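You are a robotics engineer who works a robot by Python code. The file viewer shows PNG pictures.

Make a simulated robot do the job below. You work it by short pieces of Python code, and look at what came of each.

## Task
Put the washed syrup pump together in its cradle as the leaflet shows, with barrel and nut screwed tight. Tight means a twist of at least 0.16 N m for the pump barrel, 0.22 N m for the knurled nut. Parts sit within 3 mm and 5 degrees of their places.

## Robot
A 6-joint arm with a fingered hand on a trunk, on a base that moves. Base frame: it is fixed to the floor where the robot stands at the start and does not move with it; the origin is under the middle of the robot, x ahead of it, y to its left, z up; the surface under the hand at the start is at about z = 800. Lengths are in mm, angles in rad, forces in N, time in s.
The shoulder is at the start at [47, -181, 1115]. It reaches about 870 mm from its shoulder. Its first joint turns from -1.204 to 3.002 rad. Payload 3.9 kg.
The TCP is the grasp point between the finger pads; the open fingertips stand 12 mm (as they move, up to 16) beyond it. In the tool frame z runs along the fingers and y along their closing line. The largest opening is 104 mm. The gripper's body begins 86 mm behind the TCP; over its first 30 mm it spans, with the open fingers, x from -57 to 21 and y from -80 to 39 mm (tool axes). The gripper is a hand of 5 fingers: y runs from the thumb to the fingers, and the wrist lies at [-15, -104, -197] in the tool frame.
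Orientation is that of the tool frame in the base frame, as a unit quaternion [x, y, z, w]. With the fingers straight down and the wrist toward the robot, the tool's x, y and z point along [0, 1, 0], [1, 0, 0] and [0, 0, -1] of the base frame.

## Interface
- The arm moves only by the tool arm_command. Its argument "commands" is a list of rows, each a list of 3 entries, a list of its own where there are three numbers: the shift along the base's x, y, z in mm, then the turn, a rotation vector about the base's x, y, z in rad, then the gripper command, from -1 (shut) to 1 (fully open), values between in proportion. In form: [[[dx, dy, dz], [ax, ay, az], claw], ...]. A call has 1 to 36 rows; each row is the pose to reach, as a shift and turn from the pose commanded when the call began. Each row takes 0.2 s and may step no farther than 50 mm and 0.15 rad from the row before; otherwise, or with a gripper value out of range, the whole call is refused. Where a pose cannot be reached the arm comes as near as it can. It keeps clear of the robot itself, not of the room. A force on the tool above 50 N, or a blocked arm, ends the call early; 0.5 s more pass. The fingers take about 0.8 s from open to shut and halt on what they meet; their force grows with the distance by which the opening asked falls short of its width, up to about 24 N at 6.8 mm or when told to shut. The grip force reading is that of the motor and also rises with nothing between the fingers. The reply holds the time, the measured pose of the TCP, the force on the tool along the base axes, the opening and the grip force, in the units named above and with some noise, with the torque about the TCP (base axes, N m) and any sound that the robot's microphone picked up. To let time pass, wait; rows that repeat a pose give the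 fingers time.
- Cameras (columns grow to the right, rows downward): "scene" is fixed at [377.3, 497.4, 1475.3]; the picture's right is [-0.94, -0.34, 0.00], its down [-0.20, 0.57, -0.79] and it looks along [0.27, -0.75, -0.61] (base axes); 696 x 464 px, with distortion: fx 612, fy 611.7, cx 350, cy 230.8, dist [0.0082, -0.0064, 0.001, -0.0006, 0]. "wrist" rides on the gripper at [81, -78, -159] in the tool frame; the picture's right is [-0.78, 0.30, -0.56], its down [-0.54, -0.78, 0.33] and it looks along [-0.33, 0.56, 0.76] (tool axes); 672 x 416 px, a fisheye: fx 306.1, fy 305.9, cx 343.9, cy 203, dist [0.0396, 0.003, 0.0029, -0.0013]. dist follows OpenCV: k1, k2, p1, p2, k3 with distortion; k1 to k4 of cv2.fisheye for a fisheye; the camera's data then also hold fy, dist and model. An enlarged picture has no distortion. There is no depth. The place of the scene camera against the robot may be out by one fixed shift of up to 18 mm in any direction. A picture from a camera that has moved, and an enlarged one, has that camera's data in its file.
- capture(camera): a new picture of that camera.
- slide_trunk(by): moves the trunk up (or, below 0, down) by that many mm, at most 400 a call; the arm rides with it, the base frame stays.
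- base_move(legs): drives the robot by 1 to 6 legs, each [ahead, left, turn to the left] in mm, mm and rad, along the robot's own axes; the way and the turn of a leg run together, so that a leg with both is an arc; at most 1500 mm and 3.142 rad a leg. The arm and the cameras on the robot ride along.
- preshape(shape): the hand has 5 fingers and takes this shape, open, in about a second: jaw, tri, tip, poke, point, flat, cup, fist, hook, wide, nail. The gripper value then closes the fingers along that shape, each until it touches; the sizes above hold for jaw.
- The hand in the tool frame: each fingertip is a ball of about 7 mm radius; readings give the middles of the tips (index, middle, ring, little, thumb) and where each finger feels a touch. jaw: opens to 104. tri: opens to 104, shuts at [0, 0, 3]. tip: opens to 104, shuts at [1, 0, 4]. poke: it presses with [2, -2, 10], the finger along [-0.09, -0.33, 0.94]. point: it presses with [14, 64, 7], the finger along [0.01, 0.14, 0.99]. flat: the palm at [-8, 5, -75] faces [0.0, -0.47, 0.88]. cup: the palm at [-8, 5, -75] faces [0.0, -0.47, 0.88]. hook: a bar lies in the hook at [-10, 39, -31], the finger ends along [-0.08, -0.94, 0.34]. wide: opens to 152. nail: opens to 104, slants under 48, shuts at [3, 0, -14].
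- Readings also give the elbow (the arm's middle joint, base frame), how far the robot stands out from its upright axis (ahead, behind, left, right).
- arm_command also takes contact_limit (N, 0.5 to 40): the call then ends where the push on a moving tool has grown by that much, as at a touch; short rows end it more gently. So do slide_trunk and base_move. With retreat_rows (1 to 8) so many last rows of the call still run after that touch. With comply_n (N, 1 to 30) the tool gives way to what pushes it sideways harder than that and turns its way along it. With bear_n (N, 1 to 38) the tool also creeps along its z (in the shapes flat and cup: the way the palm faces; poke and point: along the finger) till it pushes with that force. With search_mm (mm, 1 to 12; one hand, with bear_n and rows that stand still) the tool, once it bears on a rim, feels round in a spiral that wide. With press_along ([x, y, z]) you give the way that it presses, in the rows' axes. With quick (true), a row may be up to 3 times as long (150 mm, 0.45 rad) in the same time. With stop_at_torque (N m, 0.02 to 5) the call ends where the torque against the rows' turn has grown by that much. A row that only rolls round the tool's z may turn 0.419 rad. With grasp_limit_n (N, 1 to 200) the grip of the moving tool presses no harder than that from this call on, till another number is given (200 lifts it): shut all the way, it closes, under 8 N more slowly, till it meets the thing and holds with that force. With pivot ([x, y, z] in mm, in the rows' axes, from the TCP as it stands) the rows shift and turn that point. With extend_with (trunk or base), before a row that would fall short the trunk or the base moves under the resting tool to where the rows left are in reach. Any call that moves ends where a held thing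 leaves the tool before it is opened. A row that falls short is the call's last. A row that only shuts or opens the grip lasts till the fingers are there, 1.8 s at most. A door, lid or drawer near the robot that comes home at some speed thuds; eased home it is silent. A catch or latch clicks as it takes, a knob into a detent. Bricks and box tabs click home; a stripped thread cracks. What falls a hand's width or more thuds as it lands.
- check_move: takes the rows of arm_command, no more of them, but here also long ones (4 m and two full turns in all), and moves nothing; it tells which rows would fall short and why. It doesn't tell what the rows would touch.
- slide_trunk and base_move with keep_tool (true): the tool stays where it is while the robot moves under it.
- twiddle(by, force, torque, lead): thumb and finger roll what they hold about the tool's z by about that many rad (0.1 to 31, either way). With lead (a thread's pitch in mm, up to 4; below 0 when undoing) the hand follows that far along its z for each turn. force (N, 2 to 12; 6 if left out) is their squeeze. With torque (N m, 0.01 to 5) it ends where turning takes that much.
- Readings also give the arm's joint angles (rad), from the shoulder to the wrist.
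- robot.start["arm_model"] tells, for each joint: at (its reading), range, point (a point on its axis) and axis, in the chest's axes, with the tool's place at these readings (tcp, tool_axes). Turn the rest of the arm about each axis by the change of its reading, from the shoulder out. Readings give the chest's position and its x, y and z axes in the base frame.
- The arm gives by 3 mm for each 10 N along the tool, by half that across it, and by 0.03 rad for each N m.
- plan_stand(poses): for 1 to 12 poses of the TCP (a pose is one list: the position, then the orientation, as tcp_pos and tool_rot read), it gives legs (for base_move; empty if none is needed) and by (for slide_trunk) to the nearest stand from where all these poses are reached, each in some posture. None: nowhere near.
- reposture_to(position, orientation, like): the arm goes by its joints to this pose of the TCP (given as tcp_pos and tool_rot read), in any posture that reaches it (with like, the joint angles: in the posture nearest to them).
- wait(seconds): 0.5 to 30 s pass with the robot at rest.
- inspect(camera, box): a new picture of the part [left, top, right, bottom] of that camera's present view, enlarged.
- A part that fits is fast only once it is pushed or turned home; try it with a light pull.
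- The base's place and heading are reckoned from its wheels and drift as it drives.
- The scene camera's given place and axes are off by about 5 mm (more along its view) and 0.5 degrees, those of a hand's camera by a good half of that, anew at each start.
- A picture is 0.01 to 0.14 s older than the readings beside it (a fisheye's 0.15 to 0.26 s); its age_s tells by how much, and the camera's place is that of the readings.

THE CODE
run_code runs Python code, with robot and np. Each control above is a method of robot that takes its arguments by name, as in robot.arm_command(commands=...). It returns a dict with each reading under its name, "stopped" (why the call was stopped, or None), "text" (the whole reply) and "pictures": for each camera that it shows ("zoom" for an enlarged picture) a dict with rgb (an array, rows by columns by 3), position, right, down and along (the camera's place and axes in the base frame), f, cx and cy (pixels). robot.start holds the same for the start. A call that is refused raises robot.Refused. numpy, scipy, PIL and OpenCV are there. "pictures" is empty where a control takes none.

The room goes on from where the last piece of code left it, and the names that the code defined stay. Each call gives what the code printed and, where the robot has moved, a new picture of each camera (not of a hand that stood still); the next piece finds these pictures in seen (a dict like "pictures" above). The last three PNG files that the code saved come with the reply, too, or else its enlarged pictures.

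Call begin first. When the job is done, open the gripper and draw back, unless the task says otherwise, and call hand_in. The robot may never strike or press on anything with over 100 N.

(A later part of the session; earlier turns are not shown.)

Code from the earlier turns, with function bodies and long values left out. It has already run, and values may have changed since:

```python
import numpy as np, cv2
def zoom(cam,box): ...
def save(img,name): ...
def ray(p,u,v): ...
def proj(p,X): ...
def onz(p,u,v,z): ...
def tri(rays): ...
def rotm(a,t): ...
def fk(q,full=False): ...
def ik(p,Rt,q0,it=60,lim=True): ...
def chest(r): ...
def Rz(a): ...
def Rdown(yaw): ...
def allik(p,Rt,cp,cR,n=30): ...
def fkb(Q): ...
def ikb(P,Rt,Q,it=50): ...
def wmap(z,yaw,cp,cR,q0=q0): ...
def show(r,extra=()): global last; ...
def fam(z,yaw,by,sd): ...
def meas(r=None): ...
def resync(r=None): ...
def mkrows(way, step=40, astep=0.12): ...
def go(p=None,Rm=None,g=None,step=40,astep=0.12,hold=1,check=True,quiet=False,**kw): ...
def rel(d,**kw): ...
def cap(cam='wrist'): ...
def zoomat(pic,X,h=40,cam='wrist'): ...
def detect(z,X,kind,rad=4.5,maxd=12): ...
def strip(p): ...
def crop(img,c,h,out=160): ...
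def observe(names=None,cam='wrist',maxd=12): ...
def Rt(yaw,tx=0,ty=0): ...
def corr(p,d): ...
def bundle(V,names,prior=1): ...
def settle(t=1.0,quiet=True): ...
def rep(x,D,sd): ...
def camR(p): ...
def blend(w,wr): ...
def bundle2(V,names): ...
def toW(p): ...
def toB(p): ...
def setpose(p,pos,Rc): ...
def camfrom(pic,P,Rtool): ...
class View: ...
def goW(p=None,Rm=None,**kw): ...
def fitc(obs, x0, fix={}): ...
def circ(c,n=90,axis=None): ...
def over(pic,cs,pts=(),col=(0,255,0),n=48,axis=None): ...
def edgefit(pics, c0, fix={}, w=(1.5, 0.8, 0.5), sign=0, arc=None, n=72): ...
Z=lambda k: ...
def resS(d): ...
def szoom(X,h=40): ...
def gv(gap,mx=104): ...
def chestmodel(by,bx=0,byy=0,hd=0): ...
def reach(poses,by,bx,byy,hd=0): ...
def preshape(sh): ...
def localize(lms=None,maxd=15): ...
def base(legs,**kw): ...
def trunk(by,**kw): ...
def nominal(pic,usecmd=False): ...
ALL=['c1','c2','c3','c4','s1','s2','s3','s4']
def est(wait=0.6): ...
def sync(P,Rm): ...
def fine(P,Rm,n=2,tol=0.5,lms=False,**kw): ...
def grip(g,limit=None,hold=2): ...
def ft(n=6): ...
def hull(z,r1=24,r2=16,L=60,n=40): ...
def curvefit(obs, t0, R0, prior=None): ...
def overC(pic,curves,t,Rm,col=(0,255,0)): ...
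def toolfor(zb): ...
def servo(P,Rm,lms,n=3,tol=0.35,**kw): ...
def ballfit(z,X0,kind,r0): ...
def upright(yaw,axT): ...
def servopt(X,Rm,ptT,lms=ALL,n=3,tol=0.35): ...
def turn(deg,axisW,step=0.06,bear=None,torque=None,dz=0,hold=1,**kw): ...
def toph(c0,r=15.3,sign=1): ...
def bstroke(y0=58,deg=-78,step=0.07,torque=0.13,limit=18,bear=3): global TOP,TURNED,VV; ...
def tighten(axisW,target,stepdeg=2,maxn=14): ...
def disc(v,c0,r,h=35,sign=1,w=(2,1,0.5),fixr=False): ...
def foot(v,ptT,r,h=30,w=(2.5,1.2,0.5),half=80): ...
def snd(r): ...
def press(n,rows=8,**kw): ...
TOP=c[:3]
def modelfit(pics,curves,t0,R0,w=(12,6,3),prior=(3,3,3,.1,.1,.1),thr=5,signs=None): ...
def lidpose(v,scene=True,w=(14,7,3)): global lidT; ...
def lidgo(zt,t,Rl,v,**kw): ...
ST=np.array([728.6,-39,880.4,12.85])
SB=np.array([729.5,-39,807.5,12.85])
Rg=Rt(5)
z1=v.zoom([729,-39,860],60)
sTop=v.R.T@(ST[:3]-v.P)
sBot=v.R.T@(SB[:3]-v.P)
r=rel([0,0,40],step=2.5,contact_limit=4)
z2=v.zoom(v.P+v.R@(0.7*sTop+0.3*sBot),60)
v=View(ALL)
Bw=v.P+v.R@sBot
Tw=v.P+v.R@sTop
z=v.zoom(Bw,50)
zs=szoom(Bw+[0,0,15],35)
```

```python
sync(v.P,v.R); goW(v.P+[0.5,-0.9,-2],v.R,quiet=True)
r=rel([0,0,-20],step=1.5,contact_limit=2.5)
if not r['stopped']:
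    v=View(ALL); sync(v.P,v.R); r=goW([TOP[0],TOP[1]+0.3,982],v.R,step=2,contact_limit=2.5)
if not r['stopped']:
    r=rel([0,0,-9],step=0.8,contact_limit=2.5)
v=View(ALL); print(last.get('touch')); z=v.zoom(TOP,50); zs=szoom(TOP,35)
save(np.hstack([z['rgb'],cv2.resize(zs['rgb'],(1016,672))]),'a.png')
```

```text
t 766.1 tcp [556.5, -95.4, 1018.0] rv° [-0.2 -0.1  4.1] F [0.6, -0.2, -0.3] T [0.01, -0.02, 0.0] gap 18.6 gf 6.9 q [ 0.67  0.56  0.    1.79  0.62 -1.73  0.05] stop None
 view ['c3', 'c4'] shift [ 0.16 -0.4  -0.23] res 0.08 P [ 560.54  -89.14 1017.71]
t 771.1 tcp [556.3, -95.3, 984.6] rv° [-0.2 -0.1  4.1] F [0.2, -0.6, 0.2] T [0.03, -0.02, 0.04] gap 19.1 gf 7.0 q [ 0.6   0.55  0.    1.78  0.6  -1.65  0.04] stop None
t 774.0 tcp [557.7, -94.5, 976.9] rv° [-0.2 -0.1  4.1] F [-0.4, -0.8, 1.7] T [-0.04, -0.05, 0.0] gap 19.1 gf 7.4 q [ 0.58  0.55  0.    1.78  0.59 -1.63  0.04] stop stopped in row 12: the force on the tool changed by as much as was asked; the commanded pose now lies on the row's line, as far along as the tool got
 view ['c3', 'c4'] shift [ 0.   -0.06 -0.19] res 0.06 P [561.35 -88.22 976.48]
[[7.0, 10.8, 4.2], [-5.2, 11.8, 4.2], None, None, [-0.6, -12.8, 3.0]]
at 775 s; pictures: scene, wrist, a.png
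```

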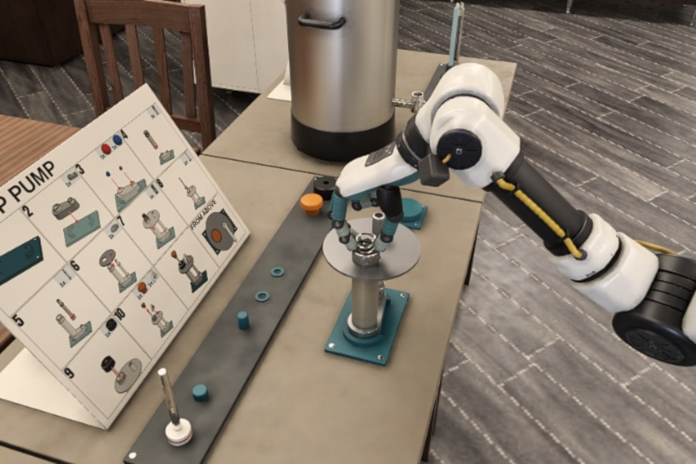

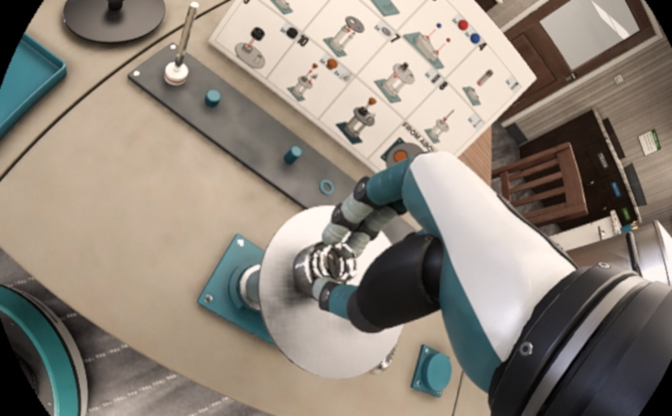

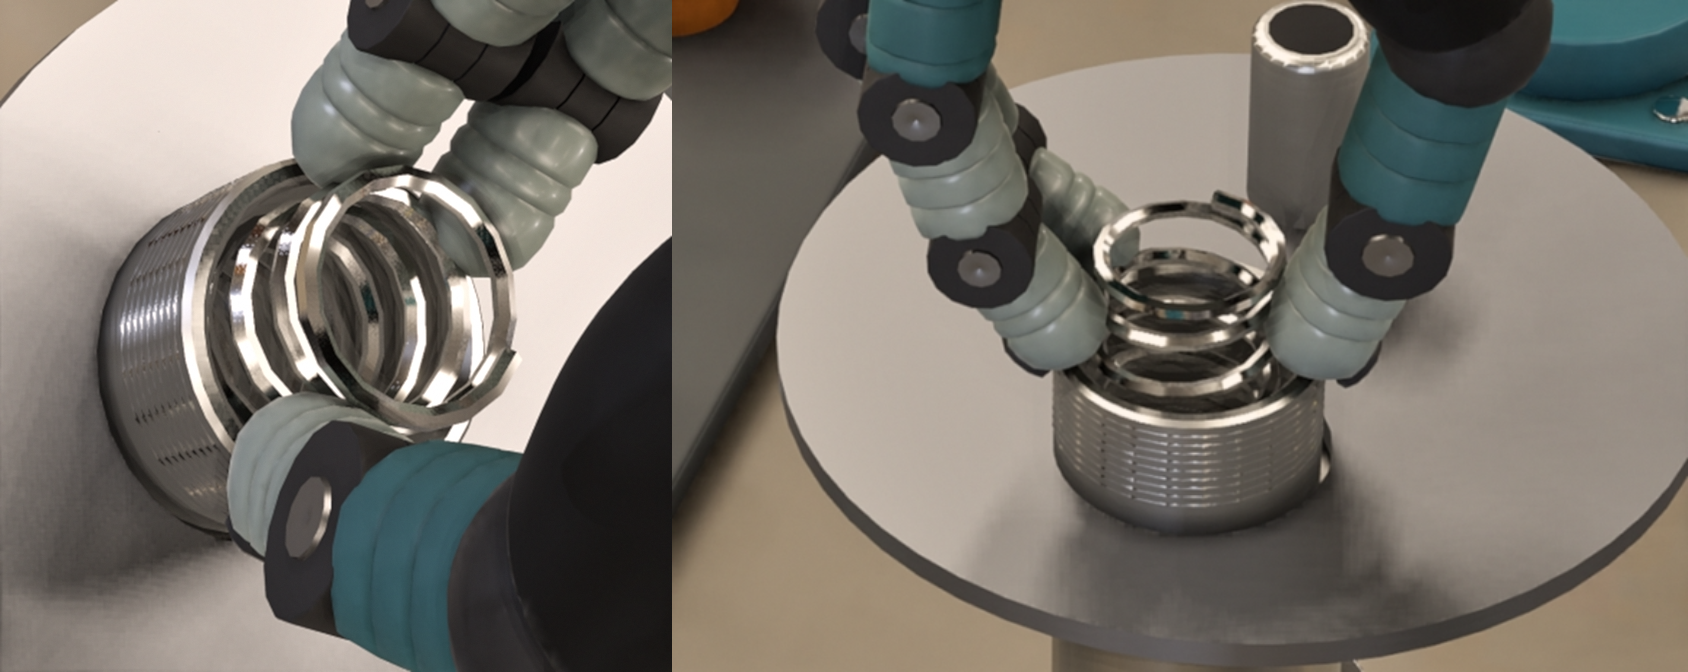

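```python
rel([0,0,0.6],quiet=True)
r=grip(gv(34),hold=4); print(snd(r)); r=settle(1); print(snd(r))
goW([561,-89,1015],Rg,step=12,quiet=True)
goW([646,-163,1015],Rg,quiet=True); v=View(ALL); z=v.zoom(TOP-[0,0,30],40); print(z['position'])
save(over(z,[[*TOP[:2],914,12.85]],n=16),'a.png')
```

```text
t 777.3 tcp [557.9, -94.2, 976.9] rv° [-0.2 -0.1  4.1] F [-0.4, -1.6, 0.7] T [-0.01, 0.01, 0.04] gap 32.9 gf 0.1 q [ 0.58  0.55  0.    1.78  0.59 -1.63  0.04] stop None
   tips [[9.1, 24.4, 4.7], [-8.8, 23.6, 3.4], [-25.1, -7.4, -56.5]] [0.8, -24.4, 3.2] touch None
['mean force: [-0.06, -0.2, -0.03]']
['mean force: [-0.02, -0.24, 0.13]']
 view ['s1', 's4'] shift [-0.08  0.99 -0.14] res 0.26 P [ 644.91 -164.11 1016.49]
[ 561.68  -90.14 1176.36]
at 782 s; pictures: scene, wrist, a.png
```

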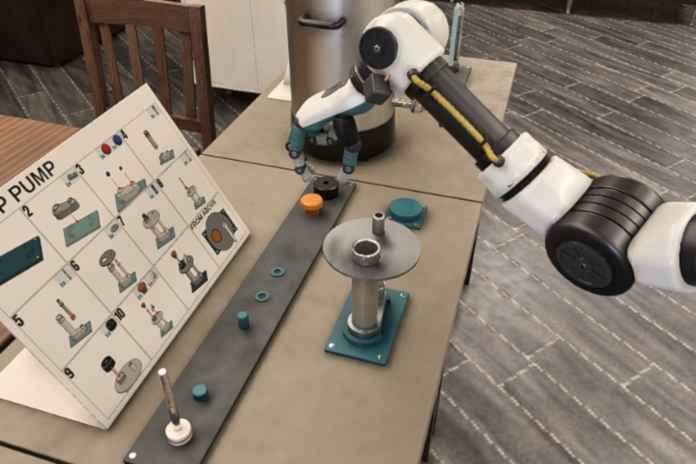

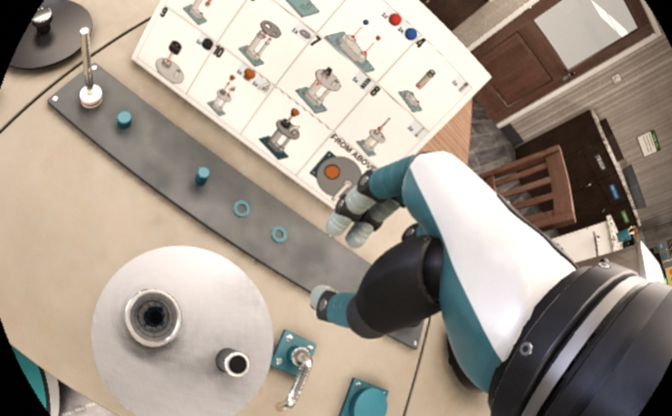

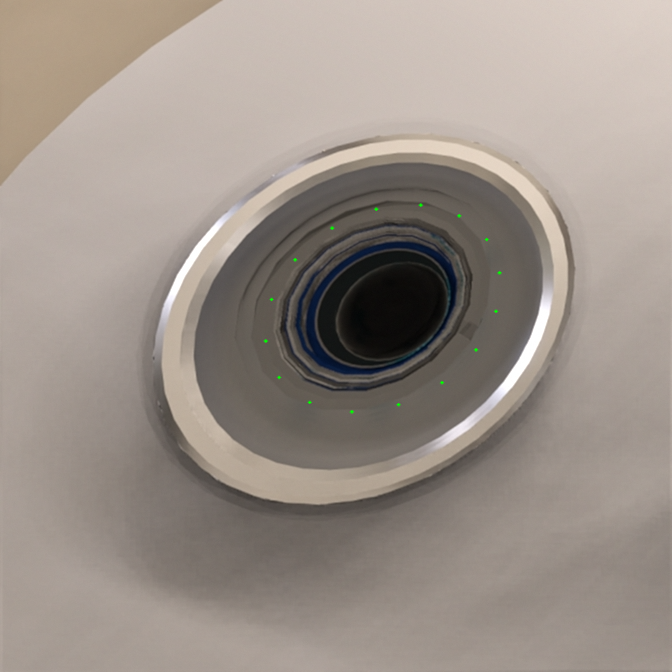

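```python
sync(v.P,v.R); Rg=Rt(10)
goW([680,0,1015],Rg,g=gv(30),quiet=True); goW([718,150,950],Rg,step=25)
v=View([]); PT_=np.array([717.9,150.0,927.5]); z=v.zoom(PT_,30); zh=v.zoom([718,150,815],30); zs=szoom([718,150,820],25); zst=szoom(PT_,25)
save(np.hstack([over(z,[[*PT_,5]]),over(zh,[[718,150,807,14],[718,150,821,14]])]),'a.png'); save(np.hstack([over(zst,[[*PT_,5]]),over(zs,[[718,150,807,14],[718,150,821,14]])]),'b.png')
```

```text
t 785.6 tcp [718.9, 142.2, 947.8] rv° [0.2 0.1 9.3] F [0.6, 0.7, -0.4] T [0.03, 0.0, -0.01] gap 28.6 gf 0.0 q [ 1.01 -0.14  0.    1.   -0.02 -1.33 -0.09] stop None
at 787 s; pictures: scene, wrist, a.png, b.png
```

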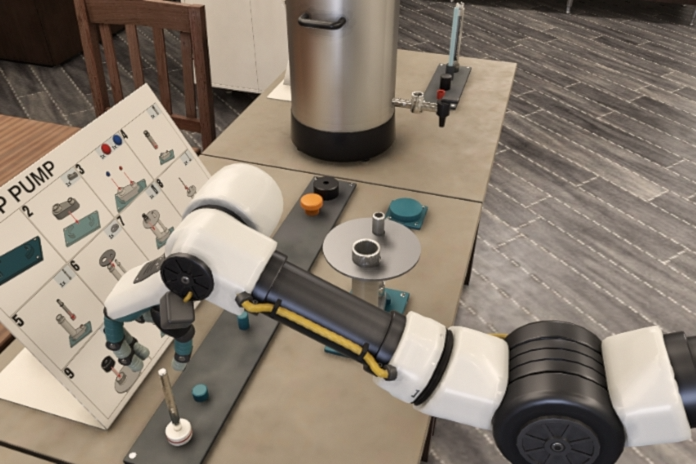

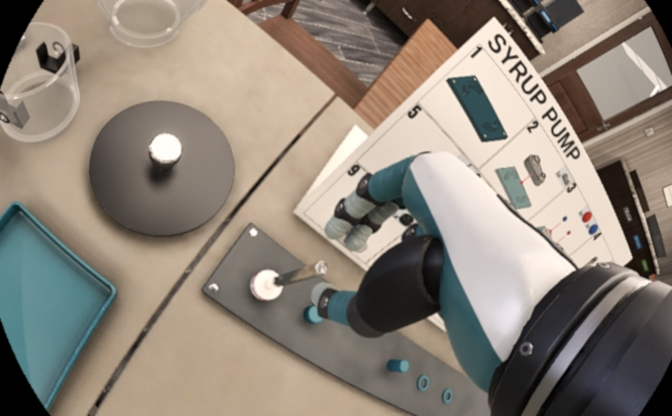

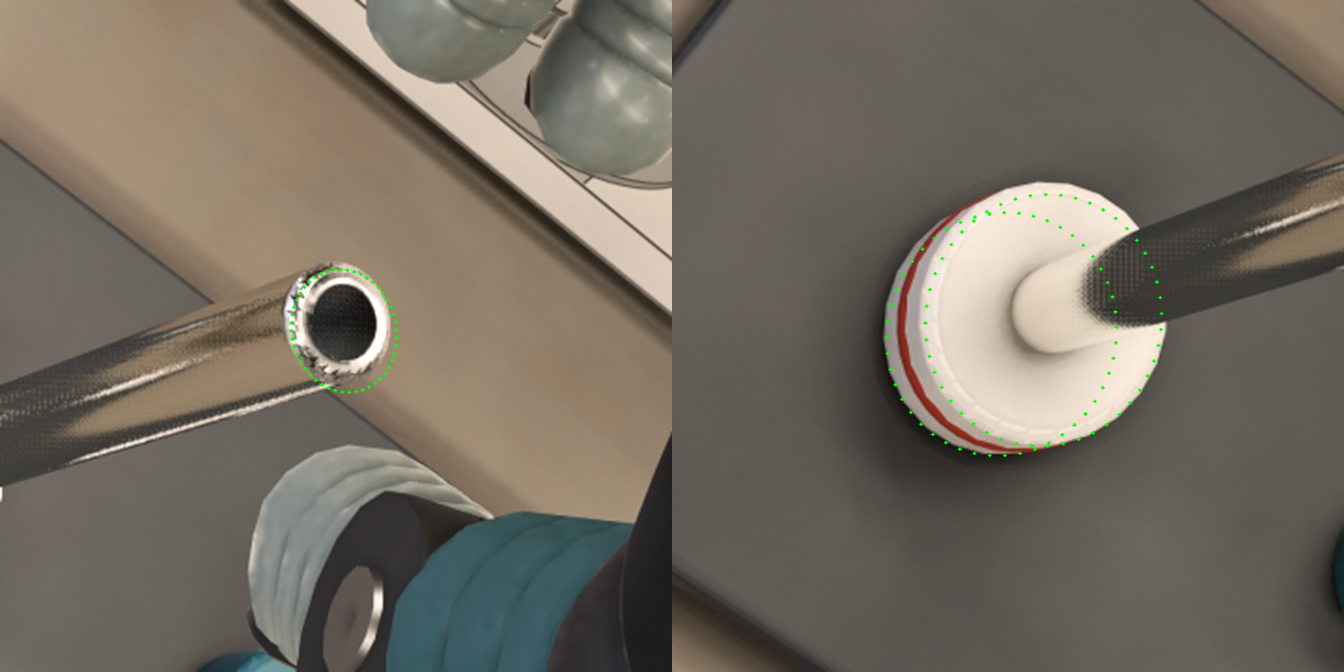

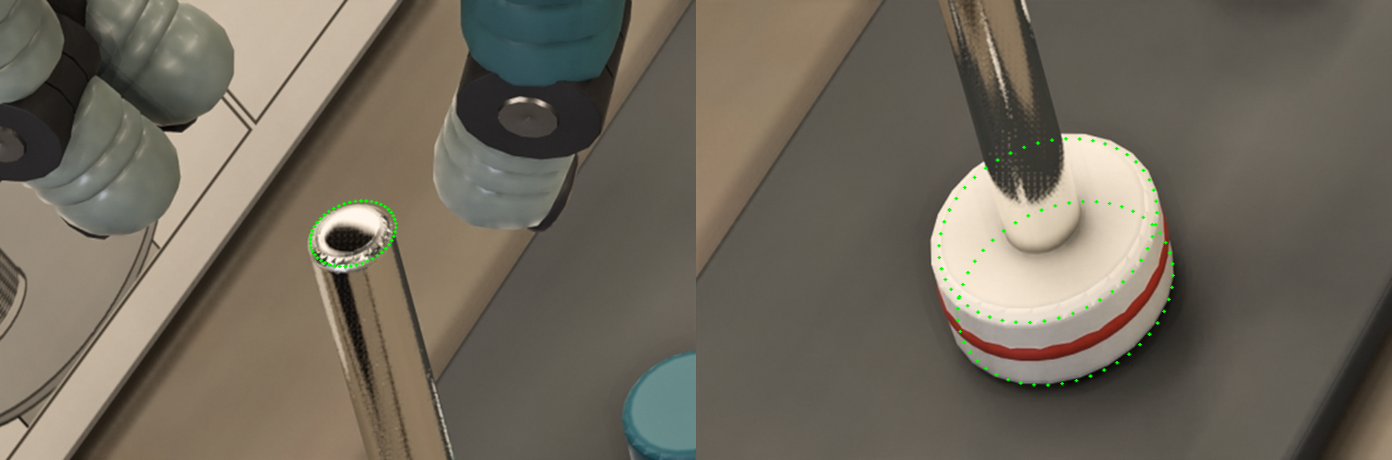

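```python
c=onz(z,341,321,927.3); print(c); off=np.array([0.8,0.9,0])
sync(v.P,v.R); goW(np.array([c[0],c[1],930])-Rg@off,Rg,step=6,quiet=True)
v=View([]); c,q,z=disc(v,c,3.2,h=30,w=(1.5,0.7)); print(c,q,v.R.T@(c[:3]-v.P)); sync(v.P,v.R)
r=goW(np.array([c[0],c[1],917])-Rg@off,v.R,step=3,contact_limit=2.5)
for i in range(3):
    v=View([]); c,q,z0=disc(v,c,3.2,h=30,w=(1.5,0.7)); e=v.R.T@(c[:3]-v.P); print(c,q,e); sync(v.P,v.R)
    if np.abs(e[:2]-off[:2]).max()<0.5 or i==2: break
    goW(np.array([c[0],c[1],917])-Rg@off,v.R,quiet=True)
save(over(z0,[c]),'a.png')
```

```text
[718.42 150.59 927.3 ]
[717.61 151.46 927.3    3.32] (72, np.float64(0.08)) [-0.12  0.32  2.66]
t 790.4 tcp [715.0, 141.1, 916.9] rv° [-0.2  0.   8.9] F [0.1, 0.2, 1.3] T [-0.01, 0.0, -0.01] gap 28.6 gf 0.1 q [ 0.96 -0.14  0.    0.98 -0.04 -1.26 -0.09] stop None
[717.87 149.98 927.3    3.51] (58, np.float64(0.12)) [ 0.67  1.7  -9.28]
[718.38 149.71 927.3    3.56] (68, np.float64(0.11)) [  0.51   0.89 -10.33]
at 793 s; pictures: scene, wrist, a.png
```

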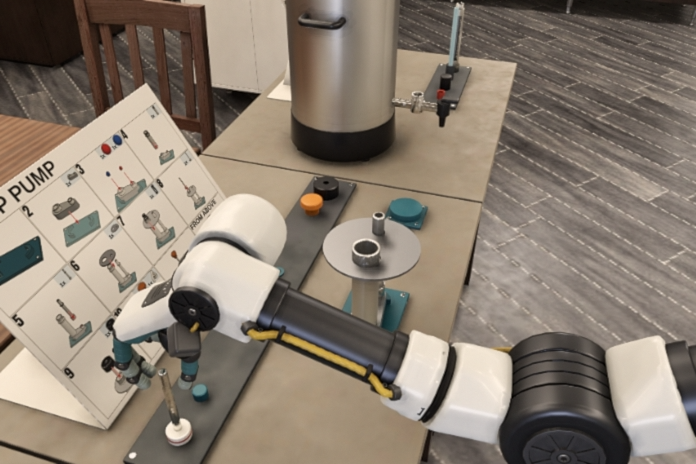

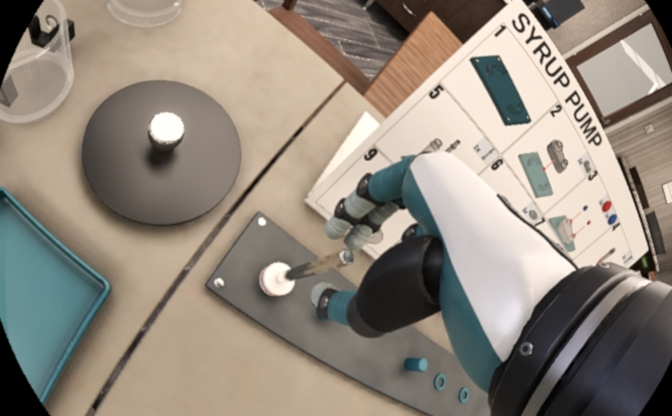

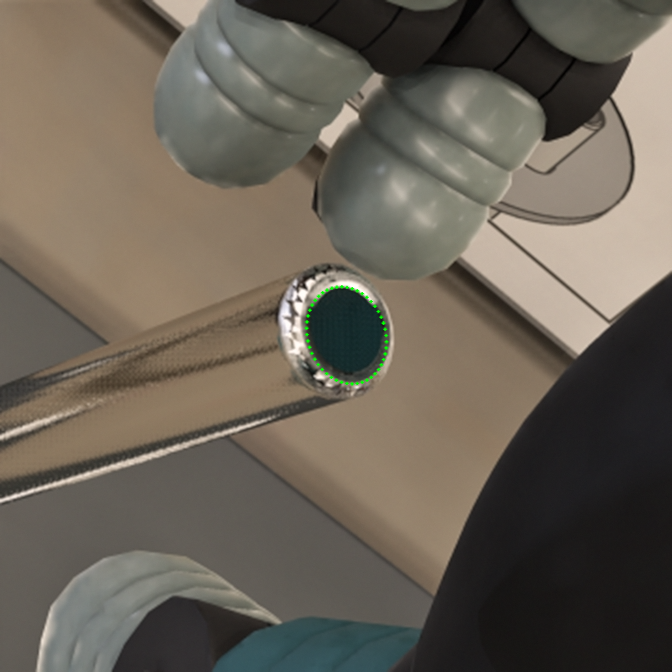

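```python
grip(-1,limit=8,hold=5); r=settle(1.5,False); print(r['fingertips'],r.get('touch'))
v=View([],wait=0); z1=v.zoom(v.P+[0,0,-40],75); pTop=v.R.T@(c[:3]-v.P); pBot=v.R.T@(np.array([c[0],c[1],807.3])-v.P); sync(v.P,v.R); P1=v.P.copy()
rel([0,0,8],step=2); settle(3); ft(2); print(last['fingertips'],last.get('touch'))
v=View([],wait=0); z2=v.zoom(v.P+[0,0,-40],75)
save(np.hstack([z1['rgb'],z2['rgb']]),'a.png'); save(szoom(v.P,25)['rgb'],'b.png')
```

```text
t 795.1 tcp [718.0, 141.5, 916.0] rv° [-0.2  0.   8.9] F [-0.7, -0.3, -0.4] T [-0.01, 0.0, -0.01] gap 2.3 gf 5.3 q [ 0.97 -0.14  0.    0.97 -0.04 -1.25 -0.09] stop None
   tips [[8.5, 3.6, 3.4], [-8.1, 5.7, 3.7], [-25.0, -6.8, -63.2]] [-0.5, -10.9, 3.7] touch [[4.0, 1.6, 4.0], [-4.2, 2.4, 3.2], None, None, [-0.2, -4.7, 2.9]]
t 796.6 tcp [717.9, 141.5, 915.9] rv° [-0.2  0.   8.9] F [-0.2, 0.4, 0.3] T [-0.01, 0.02, -0.01] gap 2.3 gf 5.6 q [ 0.97 -0.14  0.    0.97 -0.04 -1.25 -0.09] stop None
[[8.5, 3.6, 3.4], [-8.1, 5.7, 3.7], [-25.1, -3.2, -65.0], [-36.9, -6.5, -70.2], [-0.5, -10.9, 3.7]] [[3.4, 1.8, 4.3], [-4.0, 3.2, 2.4], None, None, [0.4, -5.4, 3.2]]
t 798.1 tcp [717.7, 141.1, 923.6] rv° [-0.2  0.   8.9] F [-0.3, -0.3, 0.2] T [0.01, -0.02, 0.0] gap 1.9 gf 8.1 q [ 0.98 -0.14  0.    0.98 -0.04 -1.27 -0.09] stop None
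 F [ 0.05 -0.25 -1.  ] [0.35 0.55 0.1 ] T [ 15. -10.   5.] [25. 10.  5.] gap 0.9
[[7.6, 4.0, 3.8], [-9.4, 6.1, 2.8], [-25.1, -3.2, -65.0], [-36.7, -4.9, -70.1], [-0.5, -10.2, 2.9]] [[4.2, 1.3, 4.0], [-4.7, 3.3, 2.5], None, None, [-0.2, -4.5, 3.1]]
at 802 s; pictures: scene, wrist, a.png, b.png
```

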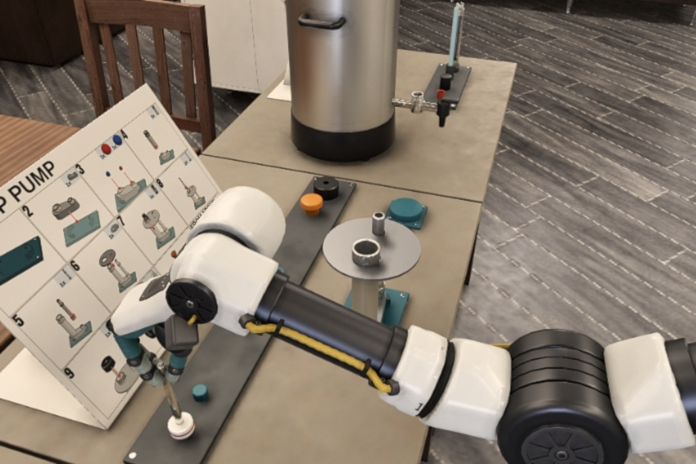

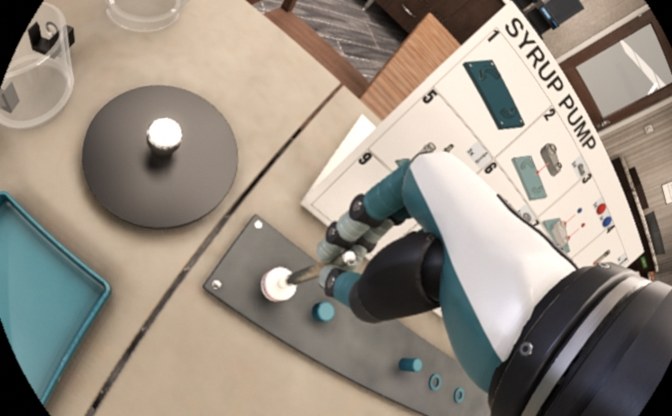

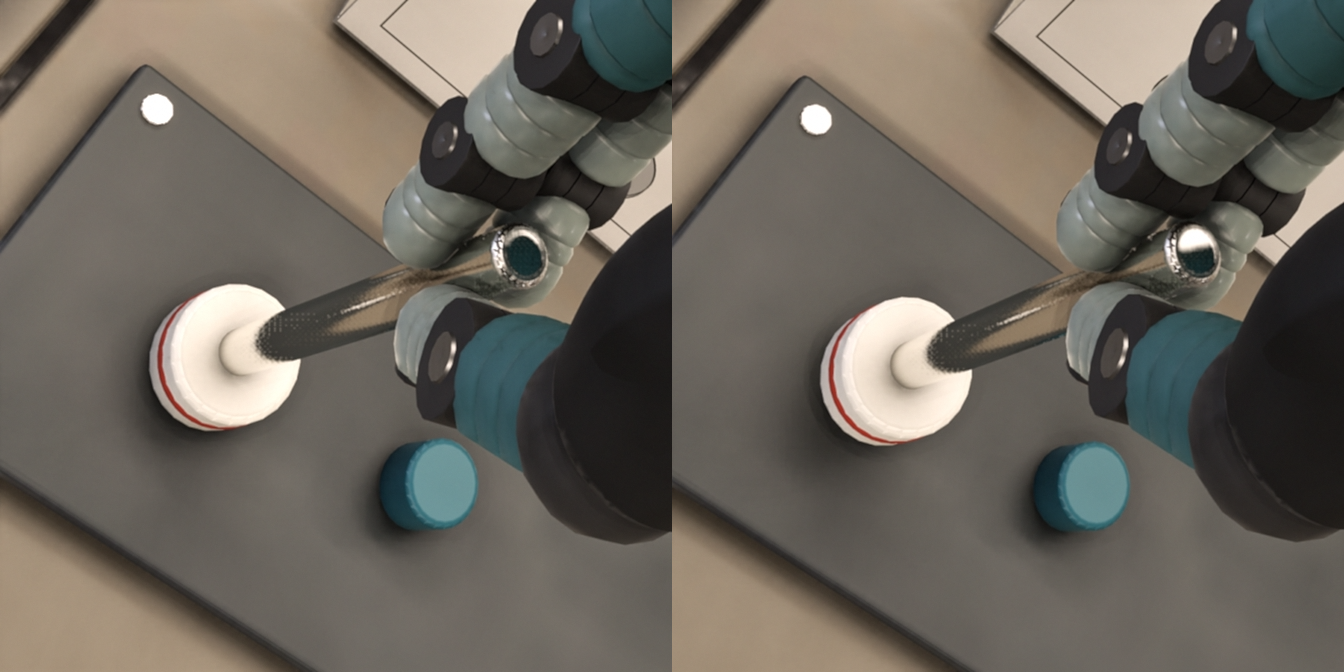

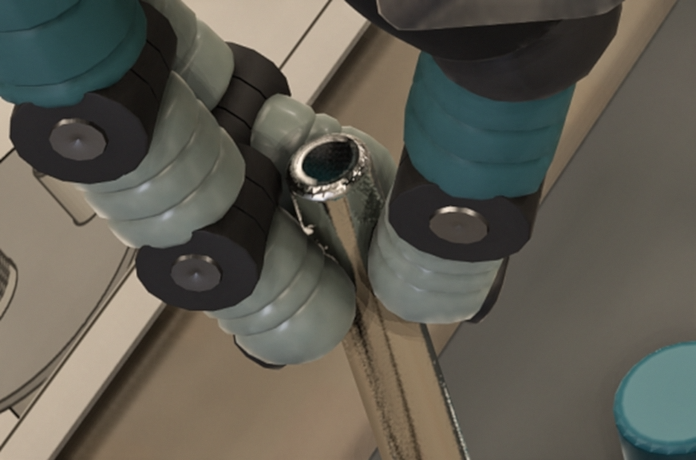

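```python
settle(4); v=View([],wait=0); z3=v.zoom(v.P+[0,0,-40],75); print(last['fingertips'],last.get('touch'))
def redmask(im):
    im=im.astype(np.float32); return (im[...,0]>1.6*im[...,1])&(im[...,0]>90)
m2=np.argwhere(redmask(z2['rgb'][250:500,100:330])).mean(0); m3=np.argwhere(redmask(z3['rgb'][250:500,100:330])).mean(0); print(m2,m3,z2['cx'],z3['cx'],z2['cy'],z3['cy'])
if np.abs(m2-m3).max()<12:
    sync(v.P,v.R); goW([700,130,950],Rg,step=10,quiet=True); goW([650,10,960],Rg,step=12,quiet=True); goW([640,0,1090],Rg,step=12,quiet=True)
    goW([563,-88,1086],Rg,step=10)
    v=View(ALL); Bw=v.P+v.R@pBot; Tw=v.P+v.R@pTop; z=v.zoom(Bw,35); zs=szoom(Bw,25); zt=v.zoom(Tw,30); zst=szoom(Tw,25); print(Bw,Tw)
    save(np.hstack([over(z,[[*Bw,14.5],[*TOP,15.3]]),cv2.resize(over(zs,[[*Bw,14.5],[*TOP,15.3]]),(1016,672))]),'a.png')
    save(np.hstack([over(zt,[[*Tw,5]]),cv2.resize(over(zst,[[*Tw,5]]),(1016,672))]),'b.png')
```

```text
[[7.6, 4.0, 3.8], [-9.4, 6.1, 2.8], [-25.1, -3.2, -65.0], [-36.7, -4.9, -70.1], [-0.5, -10.2, 2.9]] [[4.5, 2.0, 4.5], [-4.4, 2.5, 4.0], None, None, [-0.4, -4.8, 2.8]]
[143.19  74.88] [142.23  75.54] 496.0 496.0 29.0 29.0
t 815.3 tcp [557.8, -93.2, 1086.0] rv° [0.3 0.  9.3] F [0.5, 0.0, -0.3] T [0.03, -0.02, -0.01] gap 0.1 gf 7.7 q [ 0.86  0.57  0.    1.75  0.71 -1.88 -0.01] stop None
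 view ['c3', 'c4'] shift [ 0.97  0.2  -0.05] res 0.06 P [ 562.72  -86.37 1085.95]
[562.26 -84.91 977.77] [ 562.83  -85.97 1097.77]
at 816 s; pictures: scene, wrist, a.png, b.png
```

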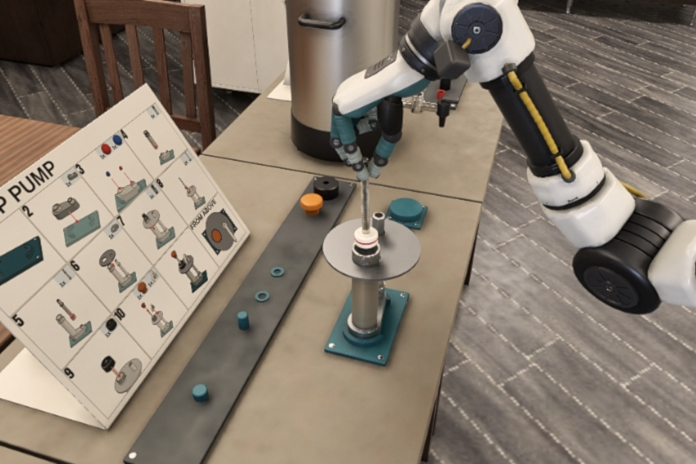

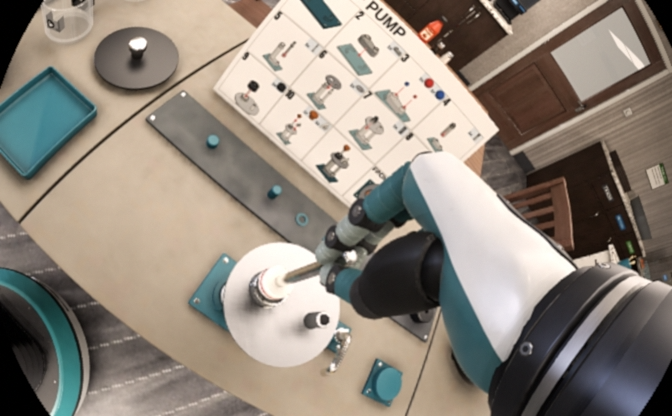

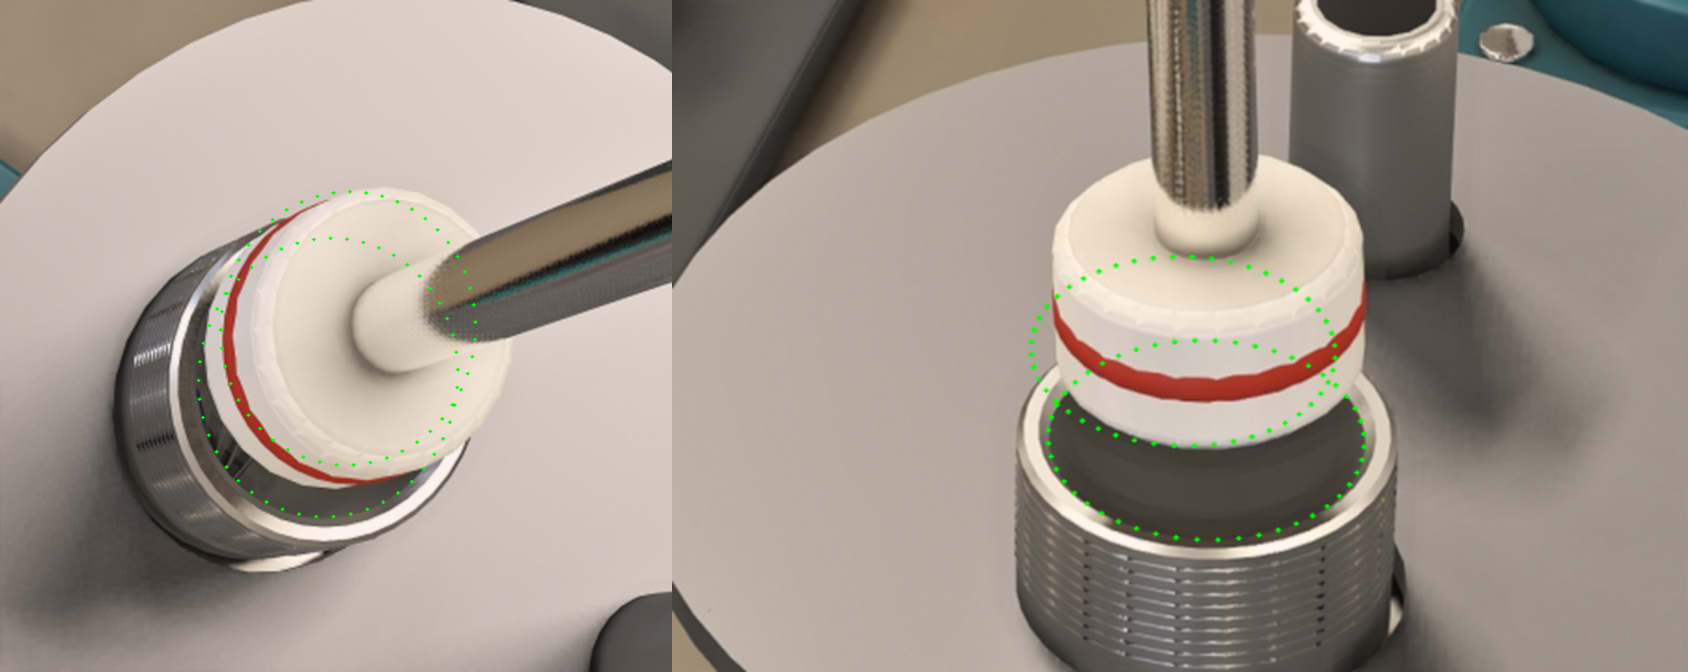

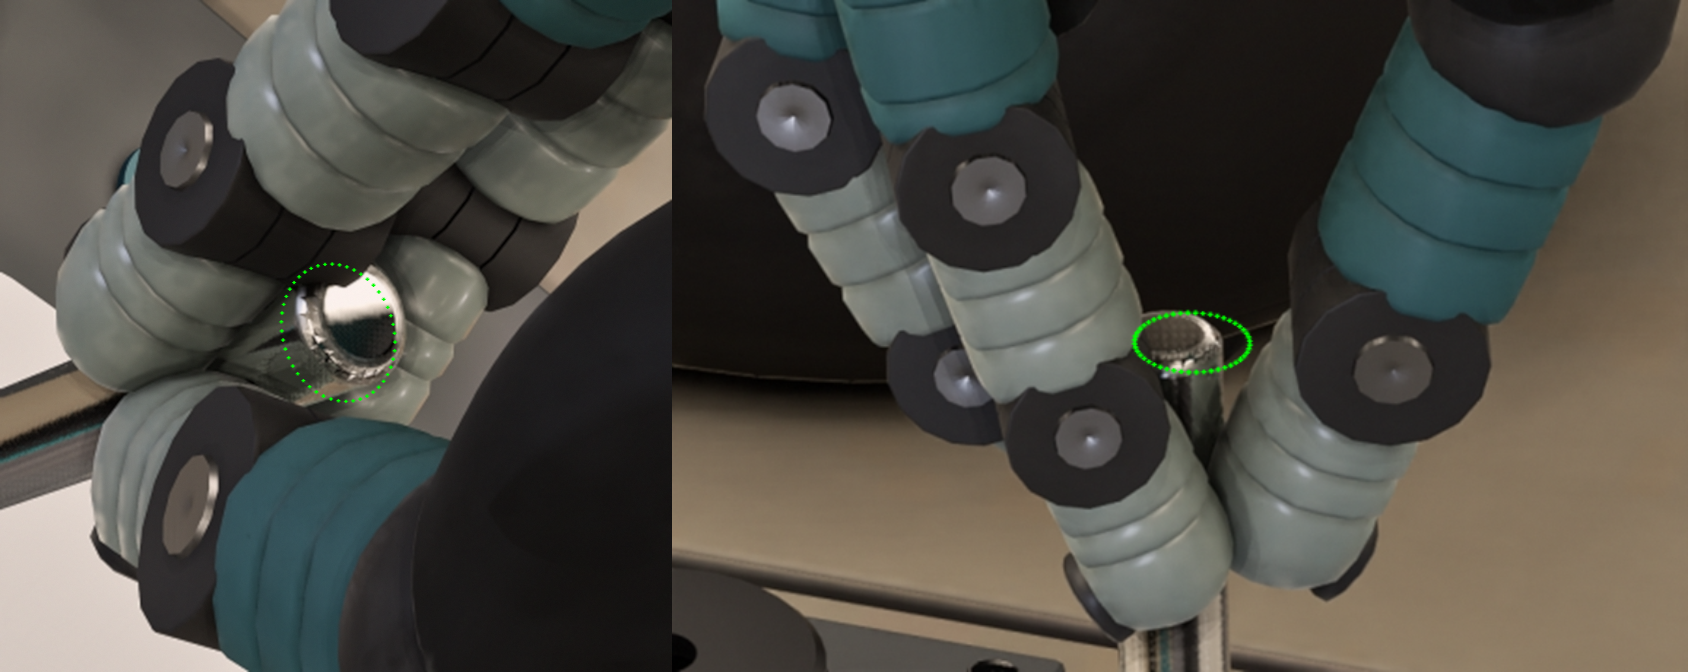

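```python
k=696/1016
cr,e=fitc([(z,[(300,213),(255,250),(229,330),(245,400),(290,455),(350,481),(410,474)]),(zs,[((u-672)*k,w*k) for u,w in [(1058,310),(1100,360),(1205,389),(1310,362),(1360,310)]])],[*Bw,14.6]); print(cr,e,last['fingertips'],last.get('touch'))
ringT=v.R.T@(cr[:3]-v.P); sync(v.P,v.R)
goW(v.P+[TOP[0]-cr[0],TOP[1]-cr[1],974.5-cr[2]],v.R,step=4,quiet=True)
def ringfit(v):
    c0=v.P+v.R@ringT; obs=[]
    for p in (v.zoom(c0,35),szoom(c0,25)):
        m=np.argwhere(redmask(p['rgb'])&(p['rgb'][...,1]<110)); uv=m[::max(1,len(m)//80),::-1]
        X=np.array([onz(p,u,w,c0[2]) for u,w in uv]); ok=np.abs(np.hypot(*(X[:,:2]-c0[:2]).T)-14.6)<4
        obs.append((p,uv[ok]))
    c,e=fitc(obs,[*c0,14.6],{3:cr[3]}); return c,e
v=View(ALL,wait=0.6); c,e=ringfit(v); print(c,e,c[:2]-TOP[:2]); sync(v.P,v.R); ringT=v.R.T@(c[:3]-v.P)
d=TOP[:2]-c[:2]
if np.abs(d).max()>0.5: goW(v.P+[d[0],d[1],0],v.R,quiet=True)
r=rel([0,0,-24],step=1,contact_limit=2.5); print(r['fingertips'],r.get('touch'))
v=View(ALL,wait=0.6); save(np.hstack([v.zoom(TOP,35)['rgb'],cv2.resize(szoom(TOP,25)['rgb'],(1016,672))]),'a.png')
```

```text
[560.02 -85.06 985.47  14.8 ] 0.34 [[8.9, 1.7, 4.3], [-10.0, 5.3, 4.1], [-25.1, -3.2, -65.0], [-36.7, -4.9, -70.1], [0.2, -9.1, 2.6]] [[3.6, 1.0, 3.7], [-5.3, 3.4, 3.6], None, None, [-0.7, -3.2, 3.2]]
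 view ['c3', 'c4'] shift [ 0.23 -1.37 -0.21] res 0.12 P [ 563.67  -91.61 1074.76]
[560.89 -89.85 974.24  14.8 ] 1.69 [-0.33 -0.19]
t 823.3 tcp [560.0, -97.6, 1050.9] rv° [0.3 0.  9.3] F [-0.2, 0.5, -1.2] T [0.04, -0.01, 0.04] gap 0.1 gf 7.6 q [ 0.77  0.58  0.    1.75  0.71 -1.79 -0.02] stop None
[[8.9, 1.7, 4.3], [-10.0, 5.3, 4.1], [-25.1, -3.2, -65.0], [-36.7, -4.9, -70.1], [-0.1, -8.1, 2.8]] [[4.4, 0.6, 4.6], [-5.0, 4.9, 4.6], None, None, [-0.1, -2.8, 3.8]]
 view ['c3', 'c4'] shift [ 0.52  0.16 -0.06] res 0.03 P [ 564.15  -91.17 1050.68]
at 824 s; pictures: scene, wrist, a.png
```

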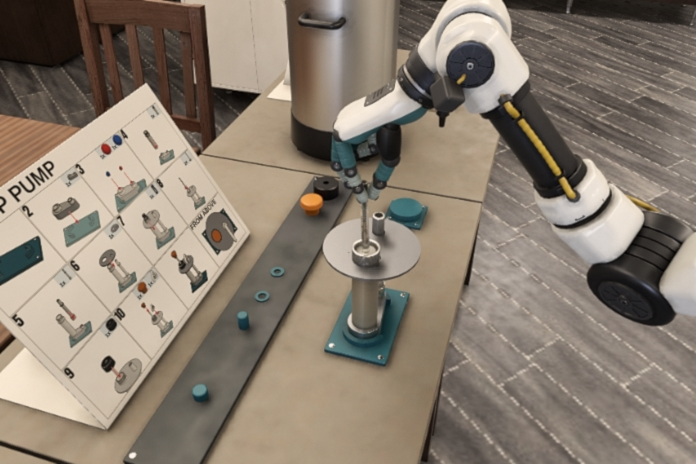

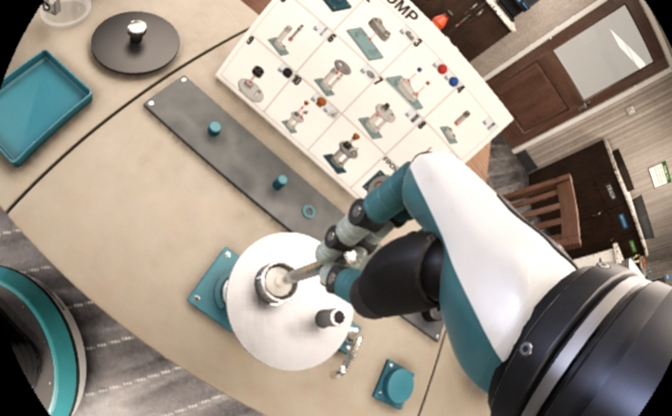

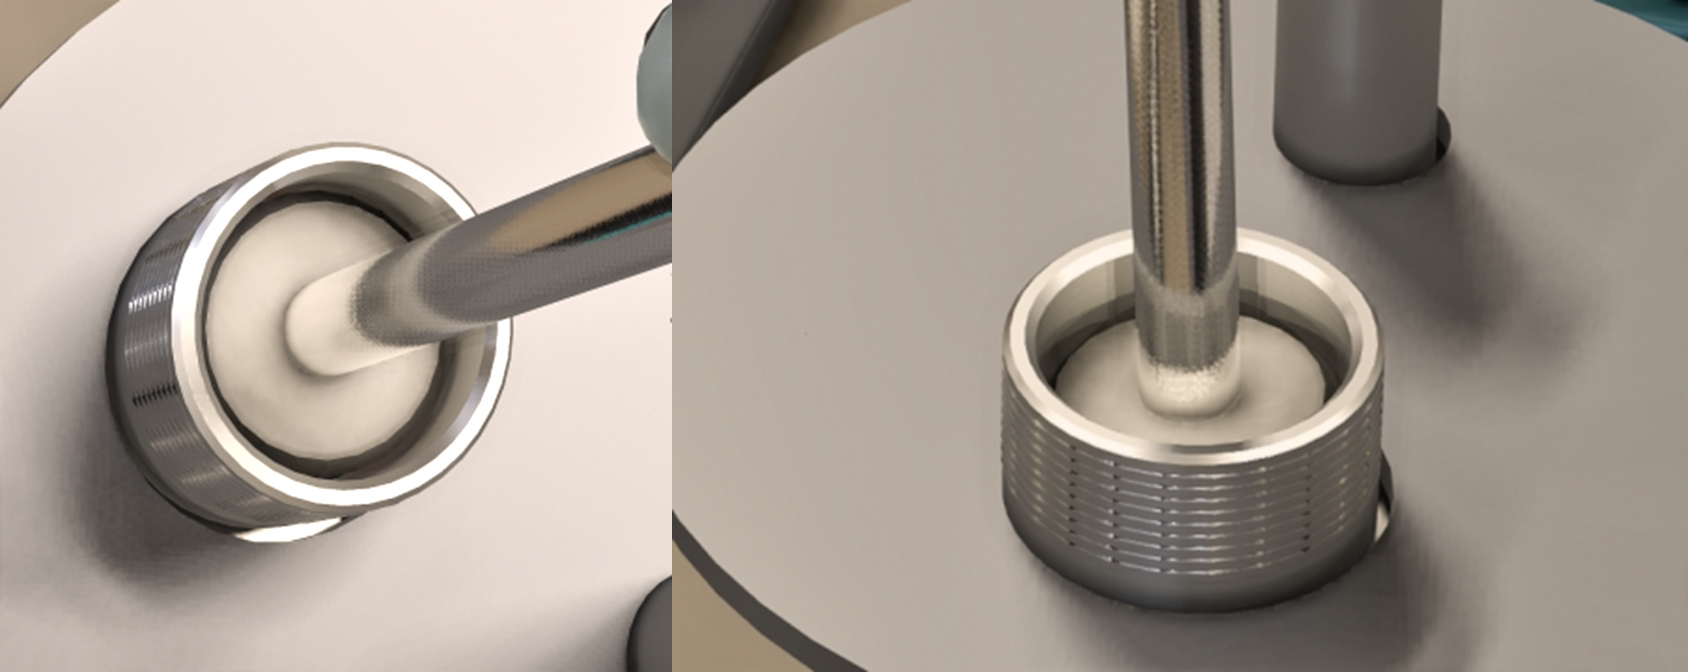

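```python
sync(v.P,v.R); r=goW([559.5,-89.8,1035],v.R,step=1.2,contact_limit=2.5)
if not r['stopped']: r=rel([0,0,-20],step=0.8,contact_limit=2.5)
print(r['fingertips'],r.get('touch')); ft(3); v=View(ALL,wait=0)
```

```text
t 827.3 tcp [554.2, -96.8, 1035.8] rv° [0.3 0.  9.3] F [1.0, -0.7, -0.5] T [-0.04, 0.0, -0.05] gap 0.1 gf 7.7 q [ 0.71  0.6   0.    1.78  0.72 -1.76 -0.01] stop None
t 831.0 tcp [554.1, -96.6, 1026.3] rv° [0.3 0.  9.3] F [-0.4, 0.4, 1.1] T [-0.04, -0.04, -0.02] gap 0.1 gf 7.6 q [ 0.69  0.6   0.    1.78  0.72 -1.73 -0.01] stop stopped in row 16: the force on the tool changed by as much as was asked; the commanded pose now lies on the row's line, as far along as the tool got
[[8.9, 1.7, 4.3], [-10.0, 5.3, 4.1], [-25.1, -3.2, -65.0], [-36.7, -4.9, -70.1], [-0.1, -8.1, 2.8]] [[3.9, 0.9, 3.9], [-5.1, 3.7, 3.8], None, None, [0.0, -3.0, 4.0]]
 F [0.03 0.27 0.8 ] [0.12 0.29 0.59] T [ -3. -23.   3.] [ 9. 12. 12.] gap 0.1
 view ['c3', 'c4'] shift [ 0.43 -0.12 -0.15] res 0.08 P [ 559.1   -91.09 1025.63]
at 833 s; pictures: scene, wrist, 2137_zoom.png, 2138_zoom.png, 2139_zoom.png
```

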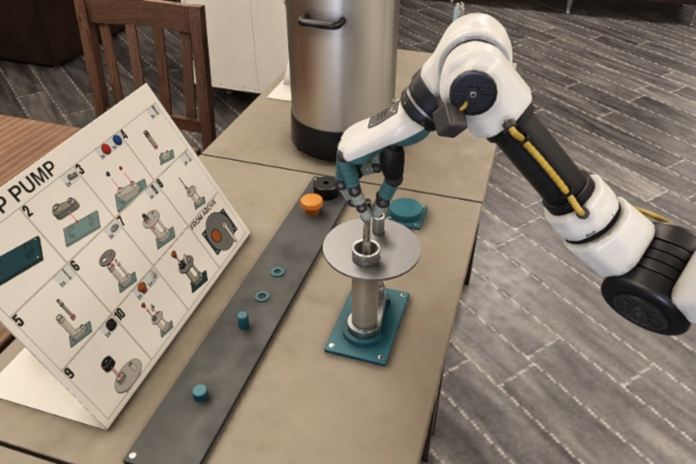

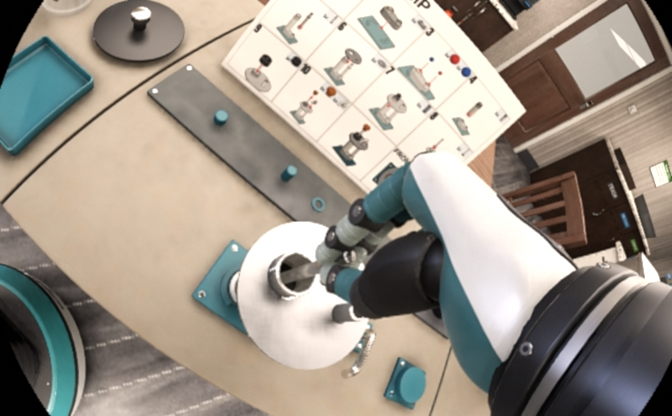

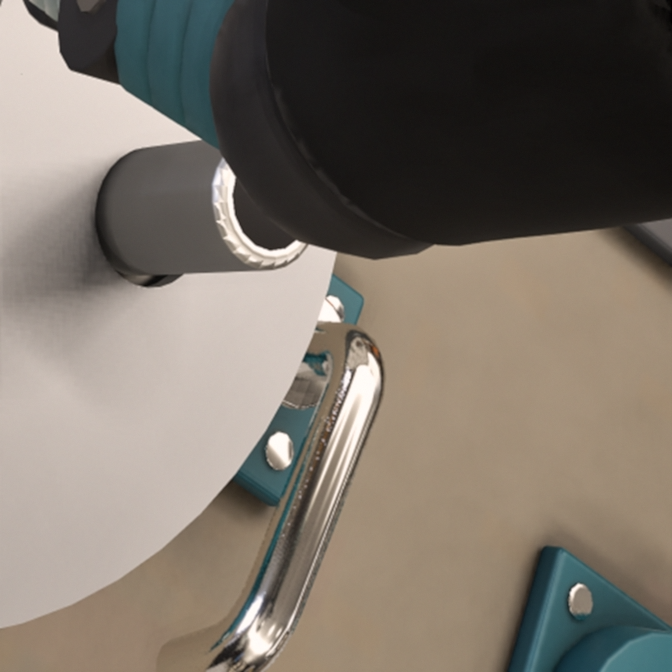

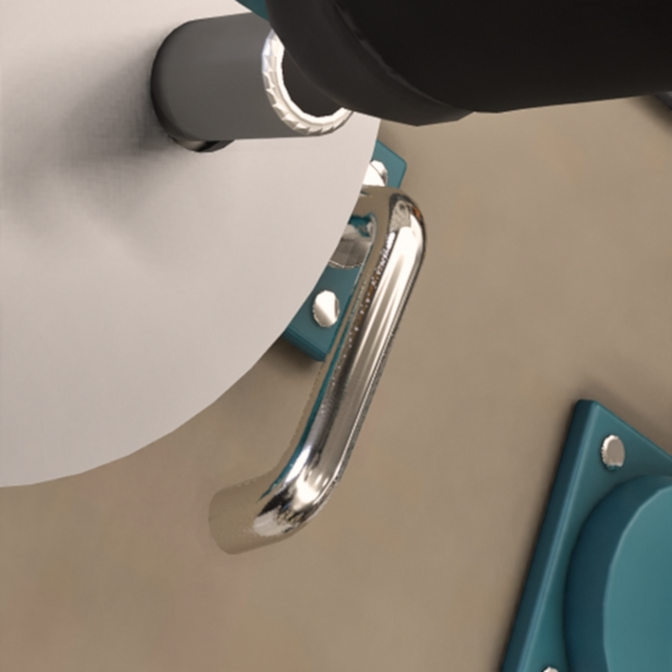

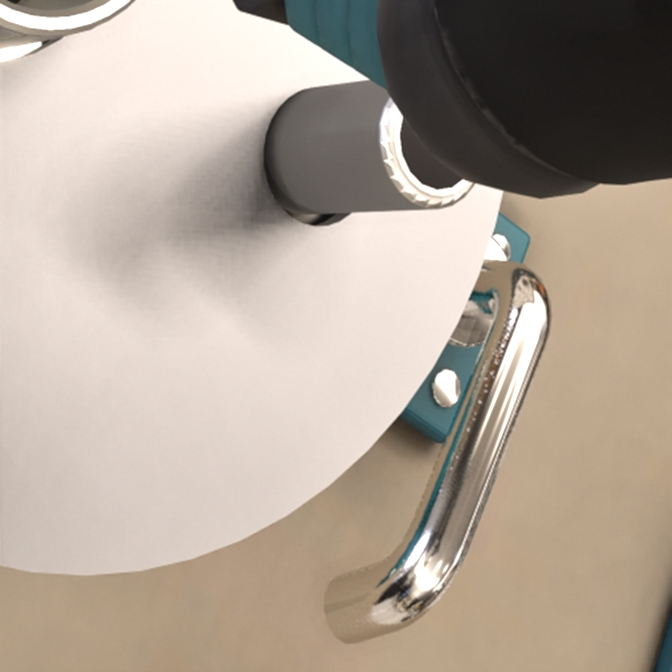

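```python
r=grip(gv(12),hold=3); r=grip(gv(30),hold=3); sync(*est(0.6))
goW([561,-90,1065],Rg,step=8,quiet=True)
v=View(ALL); RODT=np.array([561.2,-89.7,1037.3]); z=v.zoom(RODT,30); zs=szoom(RODT,25); zs2=szoom([561,-90,1000],45)
save(np.hstack([over(z,[[*RODT,5]]),cv2.resize(over(zs,[[*RODT,5]]),(1016,672))]),'a.png'); save(zs2['rgb'],'b.png')
```

```text
t 834.0 tcp [554.1, -96.6, 1025.9] rv° [0.3 0.  9.3] F [-0.1, -0.9, 0.3] T [0.02, 0.02, 0.01] gap 11.9 gf 0.0 q [ 0.69  0.6   0.    1.78  0.72 -1.73 -0.01] stop None
   tips [[7.5, 12.8, 4.1], [-9.0, 14.7, 3.6], [-25.3, -7.2, -54.8]] [-0.1, -14.0, 2.5] touch None
t 835.2 tcp [554.1, -96.7, 1026.0] rv° [0.3 0.  9.3] F [-0.3, 0.1, -0.6] T [-0.04, -0.01, 0.01] gap 28.6 gf 0.1 q [ 0.69  0.6   0.    1.78  0.72 -1.73 -0.01] stop None
   tips [[8.5, 22.4, 3.7], [-8.6, 22.8, 4.3], [-25.3, -7.2, -54.8]] [0.9, -23.4, 2.8] touch None
 view ['c3', 'c4'] shift [-0.54 -0.11 -0.59] res 0.13 P [ 561.32  -89.11 1065.22]
at 838 s; pictures: scene, wrist, a.png, b.png
```

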